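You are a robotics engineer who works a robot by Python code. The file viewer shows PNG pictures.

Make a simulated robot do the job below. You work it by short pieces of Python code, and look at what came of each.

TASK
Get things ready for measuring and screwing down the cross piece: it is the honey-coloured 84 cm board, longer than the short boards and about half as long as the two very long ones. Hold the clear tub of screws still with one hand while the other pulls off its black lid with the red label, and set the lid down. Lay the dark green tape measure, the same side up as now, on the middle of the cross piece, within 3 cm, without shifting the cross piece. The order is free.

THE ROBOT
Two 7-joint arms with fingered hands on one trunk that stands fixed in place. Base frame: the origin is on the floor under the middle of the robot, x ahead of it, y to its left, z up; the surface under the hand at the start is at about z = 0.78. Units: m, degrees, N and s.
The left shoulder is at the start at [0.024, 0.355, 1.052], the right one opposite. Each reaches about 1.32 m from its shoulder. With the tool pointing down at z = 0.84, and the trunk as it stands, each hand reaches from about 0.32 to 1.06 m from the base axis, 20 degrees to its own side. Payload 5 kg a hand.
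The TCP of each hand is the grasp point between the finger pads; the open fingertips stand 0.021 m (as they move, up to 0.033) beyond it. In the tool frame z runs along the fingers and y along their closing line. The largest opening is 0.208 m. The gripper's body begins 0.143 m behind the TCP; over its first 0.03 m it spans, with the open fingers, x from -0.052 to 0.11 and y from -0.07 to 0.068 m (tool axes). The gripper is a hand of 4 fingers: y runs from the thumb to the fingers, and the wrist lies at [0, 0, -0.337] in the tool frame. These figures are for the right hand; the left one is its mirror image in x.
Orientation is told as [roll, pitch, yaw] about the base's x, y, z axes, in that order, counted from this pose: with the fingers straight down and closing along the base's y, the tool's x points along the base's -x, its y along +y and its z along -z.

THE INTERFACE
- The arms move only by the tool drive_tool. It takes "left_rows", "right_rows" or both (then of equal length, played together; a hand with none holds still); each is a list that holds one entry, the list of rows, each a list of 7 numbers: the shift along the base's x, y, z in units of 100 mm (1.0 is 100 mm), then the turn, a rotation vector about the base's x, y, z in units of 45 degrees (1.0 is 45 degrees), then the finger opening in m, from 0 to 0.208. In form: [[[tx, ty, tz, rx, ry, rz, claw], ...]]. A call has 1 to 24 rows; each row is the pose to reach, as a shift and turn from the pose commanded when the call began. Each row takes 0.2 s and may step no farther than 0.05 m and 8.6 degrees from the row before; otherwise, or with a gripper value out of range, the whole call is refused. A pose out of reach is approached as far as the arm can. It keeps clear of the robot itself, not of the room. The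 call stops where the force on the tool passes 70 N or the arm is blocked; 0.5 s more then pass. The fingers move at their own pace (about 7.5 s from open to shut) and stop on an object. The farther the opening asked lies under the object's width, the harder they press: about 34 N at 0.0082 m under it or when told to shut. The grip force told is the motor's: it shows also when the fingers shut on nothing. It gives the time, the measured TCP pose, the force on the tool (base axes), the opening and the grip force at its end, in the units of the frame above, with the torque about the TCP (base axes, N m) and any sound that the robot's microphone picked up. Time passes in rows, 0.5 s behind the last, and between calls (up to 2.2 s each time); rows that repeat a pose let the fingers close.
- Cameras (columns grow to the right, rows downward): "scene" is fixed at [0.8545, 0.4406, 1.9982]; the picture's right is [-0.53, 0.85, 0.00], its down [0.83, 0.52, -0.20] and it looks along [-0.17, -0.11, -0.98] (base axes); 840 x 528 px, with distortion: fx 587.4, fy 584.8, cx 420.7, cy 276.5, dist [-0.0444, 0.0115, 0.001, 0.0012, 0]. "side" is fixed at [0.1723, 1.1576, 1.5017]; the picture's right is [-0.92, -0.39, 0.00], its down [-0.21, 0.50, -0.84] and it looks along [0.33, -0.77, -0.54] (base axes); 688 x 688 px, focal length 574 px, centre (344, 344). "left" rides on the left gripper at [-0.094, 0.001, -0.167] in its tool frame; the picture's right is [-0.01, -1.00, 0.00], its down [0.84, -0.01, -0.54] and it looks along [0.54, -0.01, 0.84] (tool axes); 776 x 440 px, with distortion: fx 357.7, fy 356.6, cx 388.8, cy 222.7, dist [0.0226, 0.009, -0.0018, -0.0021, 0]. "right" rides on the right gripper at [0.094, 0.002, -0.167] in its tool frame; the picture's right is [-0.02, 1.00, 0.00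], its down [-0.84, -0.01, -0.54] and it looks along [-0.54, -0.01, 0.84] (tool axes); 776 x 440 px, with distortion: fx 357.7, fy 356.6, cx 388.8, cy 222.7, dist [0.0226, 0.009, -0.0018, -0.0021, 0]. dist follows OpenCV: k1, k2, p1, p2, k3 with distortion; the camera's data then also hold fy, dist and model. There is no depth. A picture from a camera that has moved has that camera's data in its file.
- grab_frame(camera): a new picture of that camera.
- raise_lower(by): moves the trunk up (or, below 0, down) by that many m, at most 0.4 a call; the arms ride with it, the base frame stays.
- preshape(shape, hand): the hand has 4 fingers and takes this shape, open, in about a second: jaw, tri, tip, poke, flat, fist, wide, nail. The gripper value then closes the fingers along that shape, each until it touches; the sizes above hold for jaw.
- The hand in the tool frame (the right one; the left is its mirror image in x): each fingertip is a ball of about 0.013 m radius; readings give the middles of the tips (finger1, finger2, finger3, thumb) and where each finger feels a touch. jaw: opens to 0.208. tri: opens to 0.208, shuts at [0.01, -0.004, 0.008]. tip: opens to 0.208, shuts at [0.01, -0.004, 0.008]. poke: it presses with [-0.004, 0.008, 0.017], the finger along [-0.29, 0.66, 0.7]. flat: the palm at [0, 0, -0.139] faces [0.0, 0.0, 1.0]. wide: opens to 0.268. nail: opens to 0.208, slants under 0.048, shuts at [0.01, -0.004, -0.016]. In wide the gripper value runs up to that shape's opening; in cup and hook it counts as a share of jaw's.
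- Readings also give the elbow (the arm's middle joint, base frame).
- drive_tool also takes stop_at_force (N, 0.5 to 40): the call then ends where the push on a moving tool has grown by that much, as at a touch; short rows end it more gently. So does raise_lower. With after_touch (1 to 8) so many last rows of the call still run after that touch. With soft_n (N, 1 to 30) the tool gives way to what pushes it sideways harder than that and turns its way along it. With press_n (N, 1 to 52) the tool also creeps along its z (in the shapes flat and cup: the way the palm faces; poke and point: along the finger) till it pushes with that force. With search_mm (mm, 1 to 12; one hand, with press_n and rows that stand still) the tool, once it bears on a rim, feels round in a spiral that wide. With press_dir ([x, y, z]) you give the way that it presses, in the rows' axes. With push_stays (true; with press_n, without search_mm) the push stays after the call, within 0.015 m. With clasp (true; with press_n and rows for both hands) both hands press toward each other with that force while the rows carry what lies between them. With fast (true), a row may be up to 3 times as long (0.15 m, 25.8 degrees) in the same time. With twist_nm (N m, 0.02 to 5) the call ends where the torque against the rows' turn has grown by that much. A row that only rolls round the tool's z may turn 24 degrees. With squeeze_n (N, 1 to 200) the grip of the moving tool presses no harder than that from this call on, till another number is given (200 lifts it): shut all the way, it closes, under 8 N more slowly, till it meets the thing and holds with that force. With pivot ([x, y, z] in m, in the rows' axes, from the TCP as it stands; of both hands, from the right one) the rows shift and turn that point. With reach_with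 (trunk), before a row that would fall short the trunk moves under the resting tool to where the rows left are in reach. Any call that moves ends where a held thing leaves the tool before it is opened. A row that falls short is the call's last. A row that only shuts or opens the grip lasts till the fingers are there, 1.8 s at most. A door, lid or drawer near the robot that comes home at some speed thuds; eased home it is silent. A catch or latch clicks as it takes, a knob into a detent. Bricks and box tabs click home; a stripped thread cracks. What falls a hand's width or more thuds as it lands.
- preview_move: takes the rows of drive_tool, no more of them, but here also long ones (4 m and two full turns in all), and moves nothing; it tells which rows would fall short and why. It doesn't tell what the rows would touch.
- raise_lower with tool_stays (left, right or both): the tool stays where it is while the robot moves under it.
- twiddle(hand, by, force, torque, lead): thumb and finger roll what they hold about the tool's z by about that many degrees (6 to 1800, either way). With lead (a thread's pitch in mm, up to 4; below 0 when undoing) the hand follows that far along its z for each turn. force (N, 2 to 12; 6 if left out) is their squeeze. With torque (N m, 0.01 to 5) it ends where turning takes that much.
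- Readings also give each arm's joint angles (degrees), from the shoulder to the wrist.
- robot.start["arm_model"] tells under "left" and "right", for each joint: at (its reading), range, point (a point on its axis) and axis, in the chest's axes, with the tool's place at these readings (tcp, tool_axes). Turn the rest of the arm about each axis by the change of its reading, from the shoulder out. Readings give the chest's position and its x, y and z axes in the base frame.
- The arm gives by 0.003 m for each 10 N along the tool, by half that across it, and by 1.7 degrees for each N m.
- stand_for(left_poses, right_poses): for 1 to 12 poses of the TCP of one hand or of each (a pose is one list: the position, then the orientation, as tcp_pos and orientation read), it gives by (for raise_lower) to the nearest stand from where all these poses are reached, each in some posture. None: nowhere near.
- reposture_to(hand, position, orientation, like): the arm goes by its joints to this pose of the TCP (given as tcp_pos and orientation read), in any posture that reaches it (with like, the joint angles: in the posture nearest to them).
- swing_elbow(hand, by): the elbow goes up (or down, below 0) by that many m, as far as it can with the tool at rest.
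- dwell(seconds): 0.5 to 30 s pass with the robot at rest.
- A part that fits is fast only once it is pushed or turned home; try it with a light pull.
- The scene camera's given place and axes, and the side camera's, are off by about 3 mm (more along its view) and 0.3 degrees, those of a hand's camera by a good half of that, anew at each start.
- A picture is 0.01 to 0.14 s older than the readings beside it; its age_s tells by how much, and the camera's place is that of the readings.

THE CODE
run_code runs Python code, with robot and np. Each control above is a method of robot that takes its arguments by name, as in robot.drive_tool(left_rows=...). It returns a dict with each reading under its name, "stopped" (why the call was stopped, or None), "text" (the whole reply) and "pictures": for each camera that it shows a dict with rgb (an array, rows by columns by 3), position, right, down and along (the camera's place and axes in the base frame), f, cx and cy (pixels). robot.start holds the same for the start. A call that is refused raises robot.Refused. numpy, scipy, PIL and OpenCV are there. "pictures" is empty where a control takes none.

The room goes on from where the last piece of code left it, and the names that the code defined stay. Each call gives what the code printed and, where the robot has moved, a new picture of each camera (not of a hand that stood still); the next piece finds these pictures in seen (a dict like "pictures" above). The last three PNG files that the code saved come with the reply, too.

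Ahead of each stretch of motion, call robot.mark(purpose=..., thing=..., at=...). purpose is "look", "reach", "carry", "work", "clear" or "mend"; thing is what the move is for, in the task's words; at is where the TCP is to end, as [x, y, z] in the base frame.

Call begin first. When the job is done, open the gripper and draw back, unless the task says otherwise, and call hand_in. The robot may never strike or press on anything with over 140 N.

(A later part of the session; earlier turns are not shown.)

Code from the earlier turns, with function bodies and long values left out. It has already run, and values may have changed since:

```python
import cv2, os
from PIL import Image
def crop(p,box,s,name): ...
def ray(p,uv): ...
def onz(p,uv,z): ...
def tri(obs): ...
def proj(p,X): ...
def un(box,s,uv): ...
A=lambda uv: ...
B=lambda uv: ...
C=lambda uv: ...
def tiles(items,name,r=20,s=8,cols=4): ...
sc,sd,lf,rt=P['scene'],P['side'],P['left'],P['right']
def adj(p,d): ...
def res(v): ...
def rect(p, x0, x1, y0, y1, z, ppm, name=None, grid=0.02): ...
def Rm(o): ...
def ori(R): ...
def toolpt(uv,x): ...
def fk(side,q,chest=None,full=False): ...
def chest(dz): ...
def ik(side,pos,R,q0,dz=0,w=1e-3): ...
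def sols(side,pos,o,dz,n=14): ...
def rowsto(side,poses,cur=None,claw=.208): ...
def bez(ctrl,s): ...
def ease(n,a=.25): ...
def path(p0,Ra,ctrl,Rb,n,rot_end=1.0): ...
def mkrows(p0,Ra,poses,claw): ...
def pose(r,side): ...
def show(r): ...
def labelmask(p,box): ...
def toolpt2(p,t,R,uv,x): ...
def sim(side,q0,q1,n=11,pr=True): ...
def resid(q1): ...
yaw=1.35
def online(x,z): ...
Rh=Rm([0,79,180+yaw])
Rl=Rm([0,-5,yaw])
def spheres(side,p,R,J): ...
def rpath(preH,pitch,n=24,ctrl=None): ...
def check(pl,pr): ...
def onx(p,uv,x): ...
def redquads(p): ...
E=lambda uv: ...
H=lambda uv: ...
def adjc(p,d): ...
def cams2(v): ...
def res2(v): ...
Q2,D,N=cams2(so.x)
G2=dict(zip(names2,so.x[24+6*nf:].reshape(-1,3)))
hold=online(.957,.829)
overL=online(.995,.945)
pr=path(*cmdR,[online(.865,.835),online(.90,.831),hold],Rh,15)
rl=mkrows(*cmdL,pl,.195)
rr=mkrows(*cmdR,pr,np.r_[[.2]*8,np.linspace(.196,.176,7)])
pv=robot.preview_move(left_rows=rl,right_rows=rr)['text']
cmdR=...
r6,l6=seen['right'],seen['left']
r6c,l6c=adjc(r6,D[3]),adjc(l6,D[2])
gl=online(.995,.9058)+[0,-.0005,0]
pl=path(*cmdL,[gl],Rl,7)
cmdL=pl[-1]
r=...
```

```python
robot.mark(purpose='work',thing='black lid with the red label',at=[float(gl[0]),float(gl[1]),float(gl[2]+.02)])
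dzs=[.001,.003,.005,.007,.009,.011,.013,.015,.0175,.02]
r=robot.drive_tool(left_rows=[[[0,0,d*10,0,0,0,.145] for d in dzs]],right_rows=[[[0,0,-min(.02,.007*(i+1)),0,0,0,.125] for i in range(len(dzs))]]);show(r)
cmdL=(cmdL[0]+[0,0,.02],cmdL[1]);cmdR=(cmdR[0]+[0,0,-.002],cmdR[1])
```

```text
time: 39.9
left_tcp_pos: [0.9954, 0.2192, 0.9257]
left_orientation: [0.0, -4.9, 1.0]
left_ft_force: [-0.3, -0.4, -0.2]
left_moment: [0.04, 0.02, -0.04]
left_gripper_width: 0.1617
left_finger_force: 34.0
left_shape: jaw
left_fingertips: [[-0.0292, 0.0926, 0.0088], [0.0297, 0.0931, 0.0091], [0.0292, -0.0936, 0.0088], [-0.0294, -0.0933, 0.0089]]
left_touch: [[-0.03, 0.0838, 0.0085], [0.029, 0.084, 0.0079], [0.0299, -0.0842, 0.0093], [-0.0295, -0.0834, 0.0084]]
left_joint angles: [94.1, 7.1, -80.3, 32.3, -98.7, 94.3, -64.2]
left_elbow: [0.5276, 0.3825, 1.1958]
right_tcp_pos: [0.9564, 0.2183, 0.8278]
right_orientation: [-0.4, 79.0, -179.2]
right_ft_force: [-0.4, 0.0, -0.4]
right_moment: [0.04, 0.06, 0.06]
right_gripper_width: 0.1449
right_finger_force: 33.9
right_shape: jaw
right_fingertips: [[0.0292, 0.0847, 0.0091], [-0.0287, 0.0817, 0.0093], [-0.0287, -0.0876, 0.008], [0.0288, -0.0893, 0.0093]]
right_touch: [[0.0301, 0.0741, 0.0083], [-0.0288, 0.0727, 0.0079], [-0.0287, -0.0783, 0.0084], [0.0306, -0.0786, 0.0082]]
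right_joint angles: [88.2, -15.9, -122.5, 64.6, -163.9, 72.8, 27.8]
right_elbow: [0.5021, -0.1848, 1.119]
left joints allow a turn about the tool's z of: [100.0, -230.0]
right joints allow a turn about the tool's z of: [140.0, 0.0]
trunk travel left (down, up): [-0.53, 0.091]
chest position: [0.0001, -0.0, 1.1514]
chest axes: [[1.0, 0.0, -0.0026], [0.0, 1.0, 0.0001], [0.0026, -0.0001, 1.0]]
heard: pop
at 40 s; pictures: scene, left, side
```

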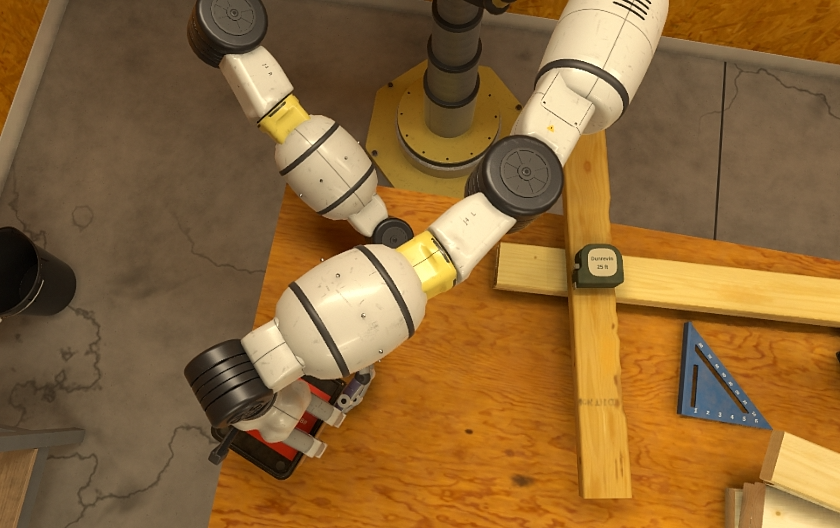

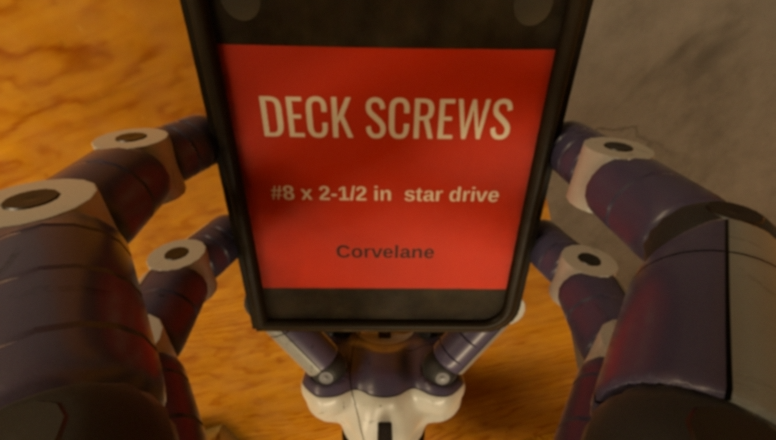

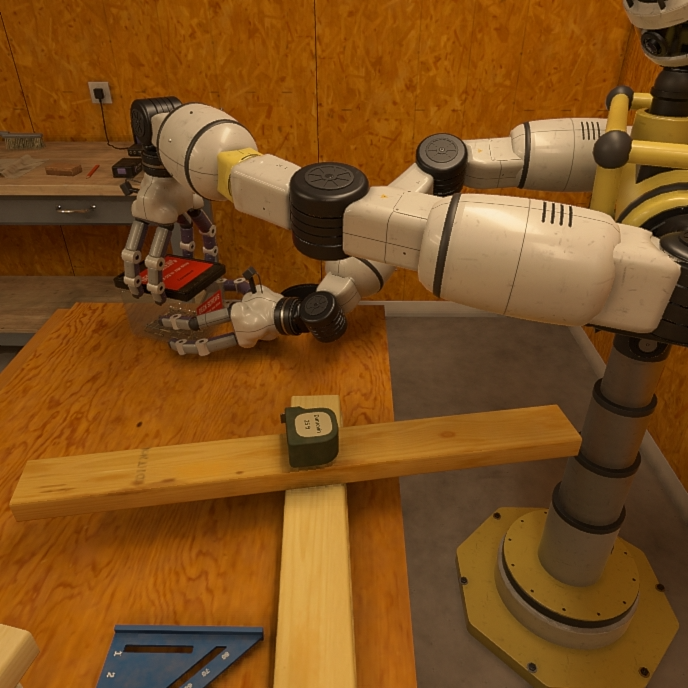

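```python
print('far edge',onz(Q2['side'],(60,311),.779),onz(Q2['side'],(0,372),.779))
Image.fromarray(robot.grab_frame(camera='right')['pictures']['right']['rgb']).save('a.png')
Rd=Rm([0,-.7,yaw]);down=np.array([.95,.50,.822])
pl=path(*cmdL,[[.99,.22,1.0],[.965,.36,.99],[.95,.51,1.0],[.95,.50,.93],down],Rd,20)
print([(round(float(p[1]),3),round(float(p[2]),3)) for p,_ in pl])
rl=mkrows(*cmdL,pl,.145)
pv=robot.preview_move(left_rows=rl)['text'];print(pv)
ok=all(p[2]>.94 for p,_ in pl if .226<p[1]<.45)
if 'every row' in pv and ok:
    robot.mark(purpose='carry',thing='black lid with the red label',at=[.95,.50,.801])
    r=robot.drive_tool(left_rows=rl);show(r);cmdL=pl[-1]
```

```text
far edge [1.3353 0.2792 0.779 ] [1.2472 0.5303 0.779 ]
[(0.22, 0.93), (0.223, 0.941), (0.233, 0.956), (0.252, 0.968), (0.276, 0.976), (0.301, 0.981), (0.326, 0.983), (0.351, 0.984), (0.377, 0.982), (0.402, 0.979), (0.427, 0.973), (0.45, 0.963), (0.471, 0.948), (0.487, 0.928), (0.495, 0.904), (0.499, 0.879), (0.5, 0.856), (0.5, 0.838), (0.5, 0.826), (0.5, 0.822)]
rows 20 max step 0.0257 0.26
every row is in reach
left fingertips at the last pose, as now bent (base frame): [[0.977, 0.594, 0.813], [0.919, 0.592, 0.813], [0.923, 0.405, 0.813], [0.982, 0.408, 0.813]]
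time: 44.2
left_tcp_pos: [0.9489, 0.4995, 0.8213]
left_orientation: [0.2, -0.7, 1.3]
left_ft_force: [-0.2, -0.5, 0.1]
left_moment: [0.02, 0.03, 0.0]
left_gripper_width: 0.1617
left_finger_force: 33.7
left_shape: jaw
left_fingertips: [[-0.0292, 0.0926, 0.0088], [0.0297, 0.0931, 0.0091], [0.0292, -0.0936, 0.0088], [-0.0294, -0.0933, 0.0089]]
left_touch: [[-0.0303, 0.0836, 0.009], [0.0287, 0.0839, 0.0094], [0.0299, -0.0844, 0.0087], [-0.0301, -0.0841, 0.0075]]
left_joint angles: [87.3, 30.1, -81.2, 44.9, -97.3, 92.7, -74.4]
left_elbow: [0.479, 0.5807, 1.1345]
right_tcp_pos: [0.9569, 0.2187, 0.8272]
right_orientation: [-0.4, 79.0, -179.2]
right_ft_force: [0.0, -1.0, 0.0]
right_moment: [0.05, 0.05, 0.05]
right_gripper_width: 0.1449
right_finger_force: 34.2
right_shape: jaw
right_fingertips: [[0.0292, 0.0847, 0.0091], [-0.0287, 0.0817, 0.0093], [-0.0287, -0.0876, 0.008], [0.0288, -0.0893, 0.0093]]
right_touch: [[0.0299, 0.0734, 0.0092], [-0.0294, 0.0728, 0.0076], [-0.0293, -0.0783, 0.0088], [0.0305, -0.0789, 0.0082]]
right_joint angles: [88.2, -15.9, -122.5, 64.7, -163.9, 72.8, 27.8]
right_elbow: [0.5021, -0.1848, 1.119]
left joints allow a turn about the tool's z of: [90.0, -250.0]
trunk travel left (down, up): [-0.53, 0.091]
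chest position: [0.0001, 0.0002, 1.1514]
chest axes: [[1.0, 0.0, -0.0026], [0.0, 1.0, -0.0001], [0.0026, 0.0001, 1.0]]
at 44 s; pictures: scene, left, side, a.png
```

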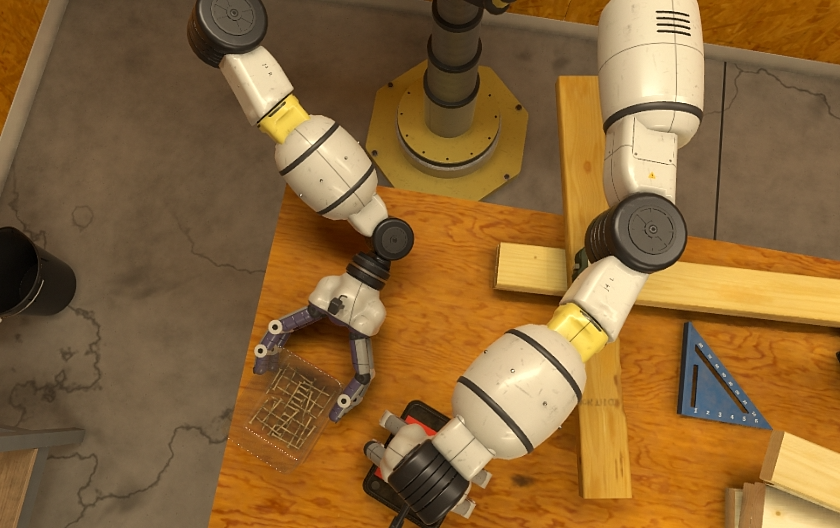

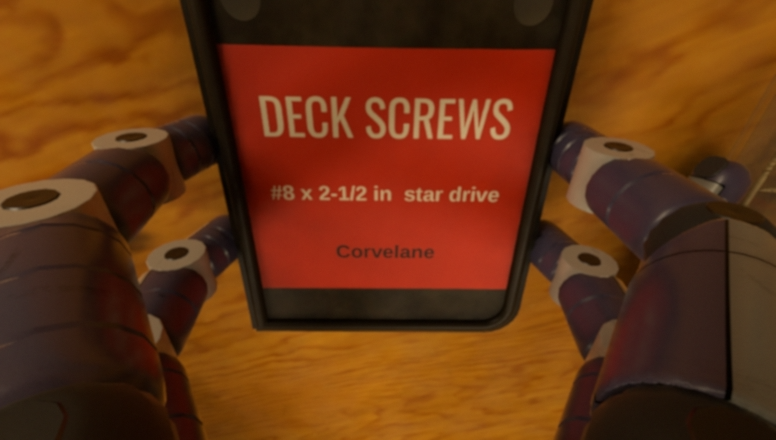

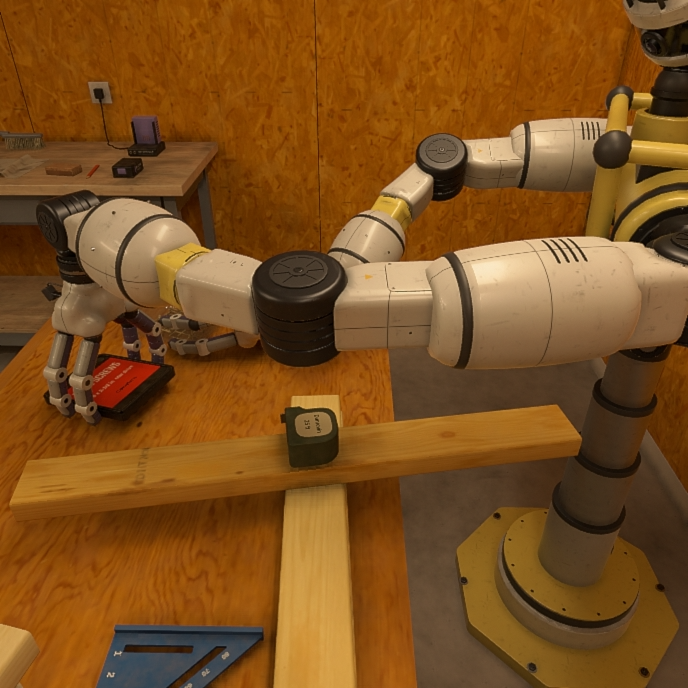

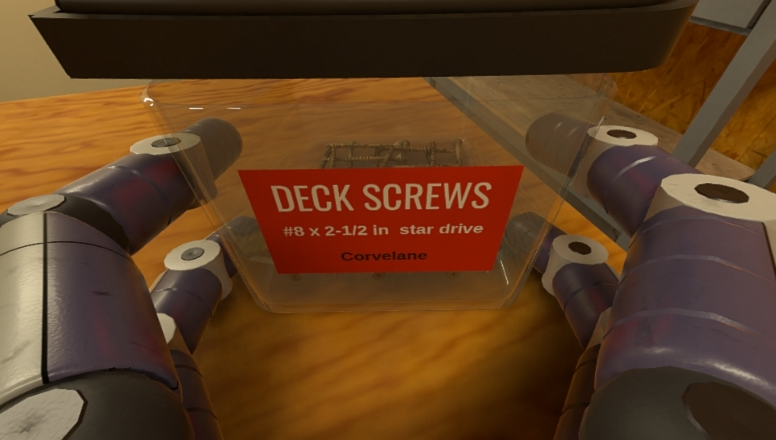

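```python
zs=[.817,.812,.808,.805,.8035,.802,.8005,.799,.7975,.796]
r=robot.drive_tool(left_rows=mkrows(*cmdL,[(np.array([.95,.5,z]),Rd) for z in zs],.145),stop_at_force=3);show(r)
```

```text
rows 10 max step 0.005 0.0
time: 46.1
left_tcp_pos: [0.9496, 0.5008, 0.8041]
left_orientation: [0.2, -0.8, 1.4]
left_ft_force: [0.3, -0.7, 0.3]
left_moment: [-0.04, 0.01, 0.0]
left_gripper_width: 0.1617
left_finger_force: 34.3
left_shape: jaw
left_fingertips: [[-0.0292, 0.0926, 0.0088], [0.0297, 0.0931, 0.0091], [0.0292, -0.0936, 0.0088], [-0.0294, -0.0933, 0.0089]]
left_touch: [[-0.0304, 0.0834, 0.0095], [0.0292, 0.0845, 0.0088], [0.0302, -0.0854, 0.0085], [-0.0302, -0.0839, 0.0086]]
left_joint angles: [86.2, 29.9, -81.3, 44.2, -97.4, 91.5, -74.8]
left_elbow: [0.479, 0.578, 1.1257]
right_tcp_pos: [0.9569, 0.2186, 0.8272]
right_orientation: [-0.4, 79.0, -179.2]
right_ft_force: [0.5, 0.3, -0.3]
right_moment: [0.02, 0.01, -0.02]
right_gripper_width: 0.1449
right_finger_force: 33.9
right_shape: jaw
right_fingertips: [[0.0292, 0.0847, 0.0091], [-0.0287, 0.0817, 0.0093], [-0.0287, -0.0876, 0.008], [0.0288, -0.0893, 0.0093]]
right_touch: [[0.0297, 0.0742, 0.0089], [-0.029, 0.0724, 0.0081], [-0.0289, -0.0774, 0.0085], [0.0297, -0.0791, 0.0077]]
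right_joint angles: [88.2, -15.9, -122.5, 64.6, -163.9, 72.8, 27.8]
right_elbow: [0.5021, -0.1848, 1.119]
left joints allow a turn about the tool's z of: [90.0, -250.0]
trunk travel left (down, up): [-0.53, 0.091]
chest position: [0.0001, 0.0001, 1.1514]
chest axes: [[1.0, 0.0, -0.0026], [0.0, 1.0, 0.0], [0.0026, 0.0, 1.0]]
stopped in row 7 (left hand): the force on the tool changed by as much as was asked; the commanded pose now lies on the row's line, as far along as the tool got
at 46 s; pictures: scene, left, side
```

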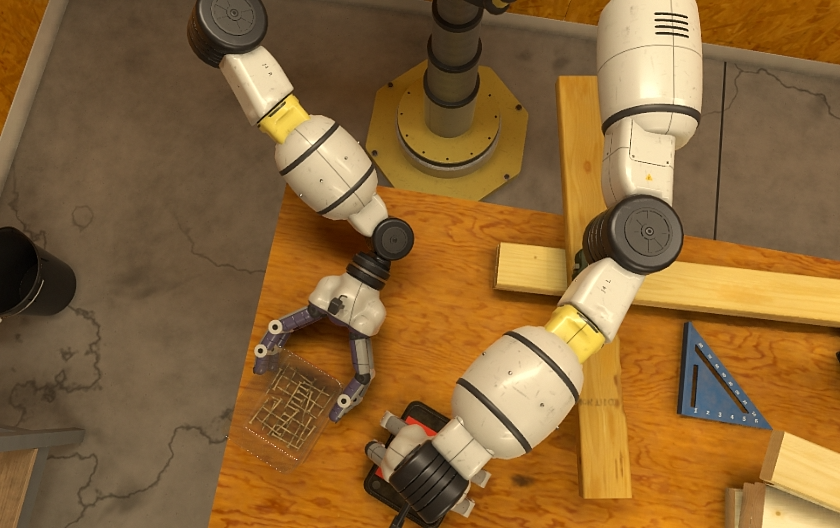

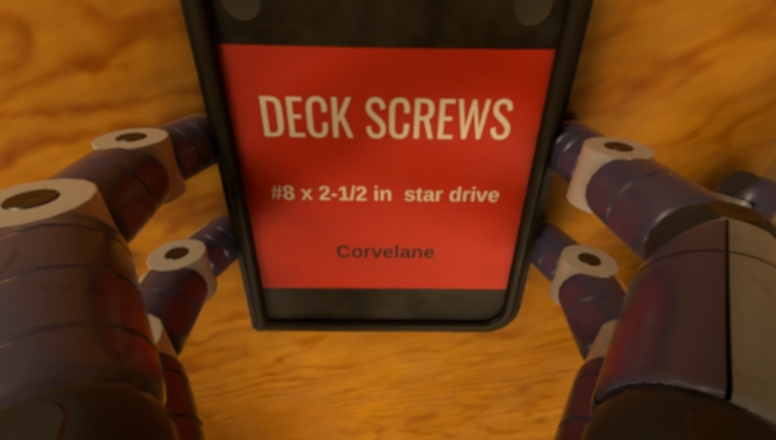

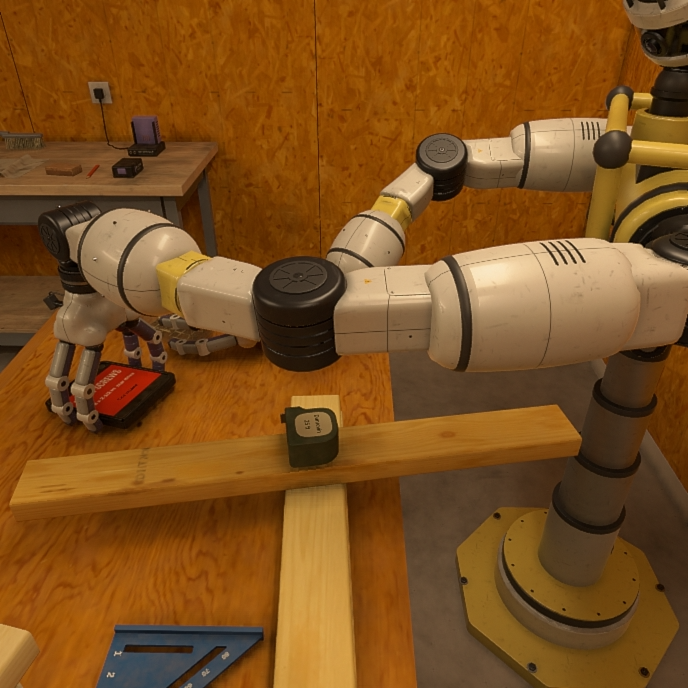

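```python
cmdL=(np.array([.95,.5,.804]),Rd)
endL=np.array([.92,.52,.98]);endR=online(.825,.885)
pl=path(*cmdL,[[.95,.5,.90],endL],Rd,11)
pr=path(*cmdR,[online(.89,.834),online(.84,.842),endR],Rh,11)
rl=mkrows(*cmdL,pl,.195);rr=mkrows(*cmdR,pr,.185)
pv=robot.preview_move(left_rows=rl,right_rows=rr)['text'];print(pv)
robot.mark(purpose='clear',thing='black lid and clear tub of screws',at=[float(v) for v in endL])
r=robot.drive_tool(left_rows=[[[0,0,0,0,0,0,.195]]],right_rows=[[[0,0,0,0,0,0,.185]]])
print(r['left_gripper_width'],r['right_gripper_width'],r.get('left_touch'),r.get('right_touch'),r['left_ft_force'],r['right_ft_force'],r.get('heard'),r['stopped'])
if 'every row' in pv and r['left_gripper_width']>.185 and r['right_gripper_width']>.175:
    r=robot.drive_tool(left_rows=rl,right_rows=rr);show(r)
```

```text
rows 11 max step 0.02 0.0
rows 11 max step 0.0168 0.0
every row is in reach
left fingertips at the last pose, as now bent (base frame): [[0.947, 0.614, 0.971], [0.889, 0.612, 0.97], [0.893, 0.425, 0.97], [0.952, 0.428, 0.971]]
right fingertips at the last pose, as now bent (base frame): [[0.84, 0.131, 0.912], [0.829, 0.133, 0.855], [0.825, 0.302, 0.856], [0.837, 0.304, 0.912]]
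0.1943 0.1856 None None [-0.1, 0.3, -0.8] [0.2, -0.8, 0.7] None None
time: 50.1
left_tcp_pos: [0.921, 0.5205, 0.9813]
left_orientation: [0.0, -0.9, 1.2]
left_ft_force: [0.3, 0.1, -0.2]
left_moment: [0.01, 0.01, -0.01]
left_gripper_width: 0.1944
left_finger_force: 0.1
left_shape: jaw
left_fingertips: [[-0.0288, 0.1111, 0.0094], [0.0286, 0.1099, 0.0088], [0.0286, -0.1094, 0.0083], [-0.0303, -0.1114, 0.0087]]
left_joint angles: [96.6, 33.1, -79.7, 48.2, -95.5, 103.0, -73.9]
left_elbow: [0.466, 0.6036, 1.2105]
right_tcp_pos: [0.8255, 0.2173, 0.8864]
right_orientation: [-0.4, 79.0, -179.0]
right_ft_force: [-1.1, 0.2, -0.2]
right_moment: [0.02, -0.01, -0.04]
right_gripper_width: 0.1858
right_finger_force: 0.0
right_shape: jaw
right_fingertips: [[0.0287, 0.1053, 0.0089], [-0.0296, 0.1042, 0.0093], [-0.0299, -0.1053, 0.0084], [0.0292, -0.1057, 0.0081]]
right_joint angles: [94.5, -13.1, -118.0, 86.8, -161.0, 89.7, 29.2]
right_elbow: [0.5076, -0.208, 1.1734]
left joints allow a turn about the tool's z of: [90.0, -240.0]
right joints allow a turn about the tool's z of: [140.0, -10.0]
trunk travel left (down, up): [-0.53, 0.091]
chest position: [-0.0, 0.0001, 1.1514]
chest axes: [[1.0, -0.0001, -0.0025], [0.0001, 1.0, 0.0], [0.0025, 0.0, 1.0]]
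at 50 s; pictures: scene, right, left, side
```

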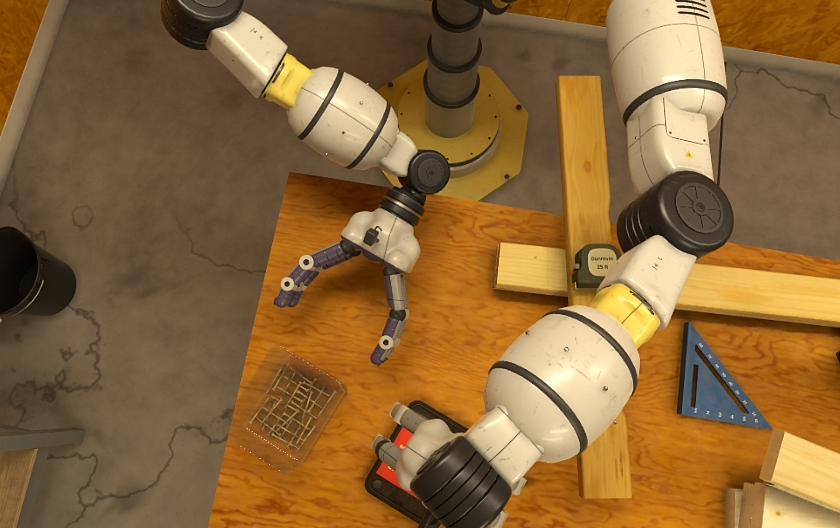

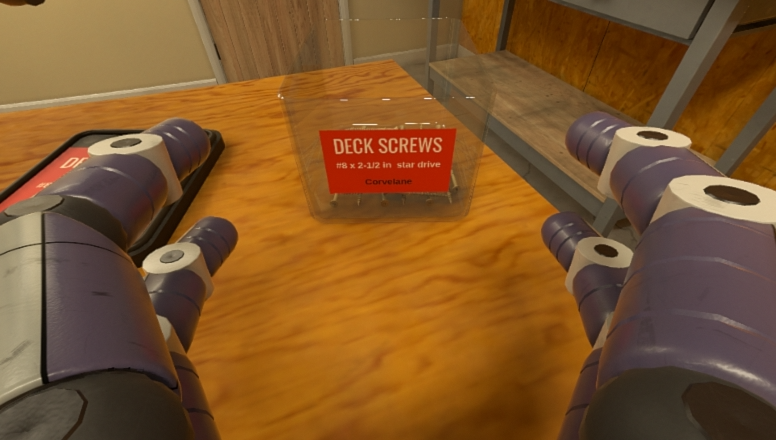

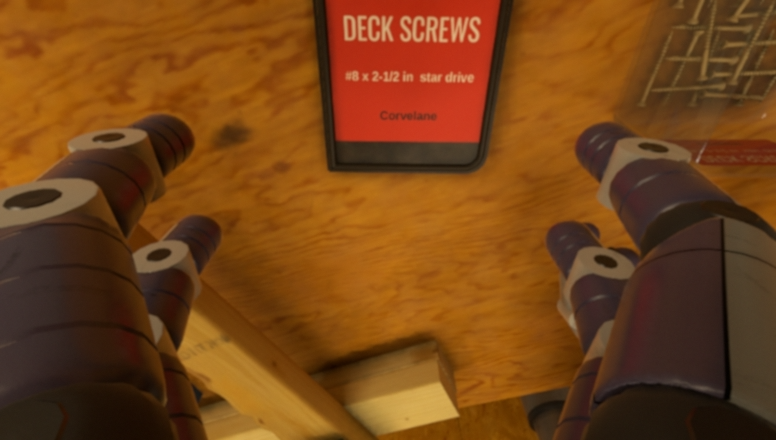

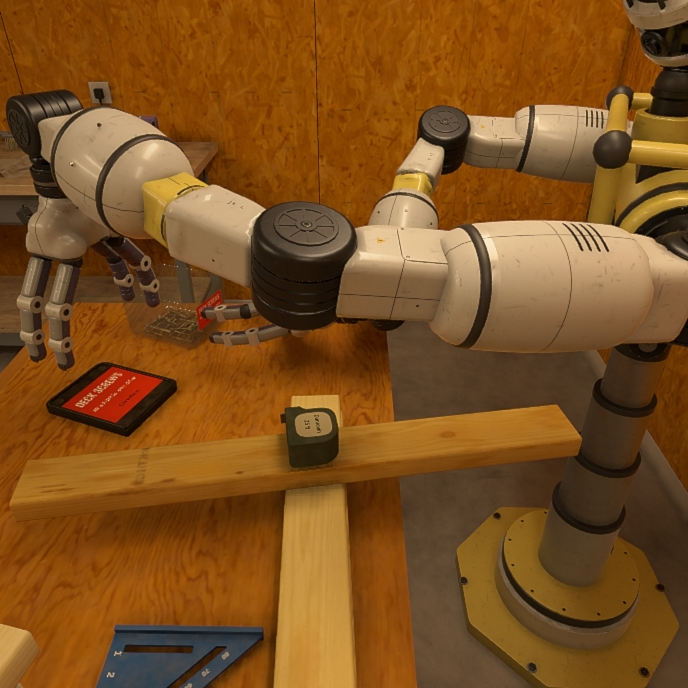

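```python
f_sc,f_sd=seen['scene'],seen['side']
t,e=tri([(Q2['scene'],(602.5,262)),(Q2['side'],(315,422))])
m2=np.mean([G2['c%d'%i] for i in range(4)],0);print('tape',t,e,'middle',m2,'off',np.linalg.norm((t-m2)[:2]))
def shift(a,b,u,v,h=14):
    A_=cv2.cvtColor(a['rgb'],cv2.COLOR_RGB2GRAY).astype(np.float32);B_=cv2.cvtColor(b['rgb'],cv2.COLOR_RGB2GRAY).astype(np.float32)
    m=cv2.matchTemplate(B_[v-h-4:v+h+4,u-h-4:u+h+4],A_[v-h:v+h,u-h:u+h],cv2.TM_CCOEFF_NORMED);_,mx,_,l=cv2.minMaxLoc(m);return l[0]-4,l[1]-4,round(mx,3)
print('board ends px',shift(sd,f_sd,570,430),shift(sd,f_sd,24,505),shift(sc,f_sc,628,495),'square',shift(sc,f_sc,685,410))
print('tub label',proj(adjc(seen['right'],D[3]),[G2['SL0'],G2['SL1']]),redquads(seen['right']))
```

```text
tape [0.4664 0.5821 0.9463] [0.0018, 0.0018] middle [0.4726 0.583  0.8923] off 0.006338590606915713
board ends px (0, 0, 0.984) (0, 0, 0.99) (0, 0, 0.994) square (0, 0, 0.994)
tub label [[449.1799 190.8558]
 [331.0479 191.8611]] [array([[455.375, 128.375],
       [446.625, 190.875],
       [329.875, 192.875],
       [319.125, 130.375]])]
at 50 s; pictures: none, as the robot has not moved
```

Request:
hand_in()

```text
Handed in.
```

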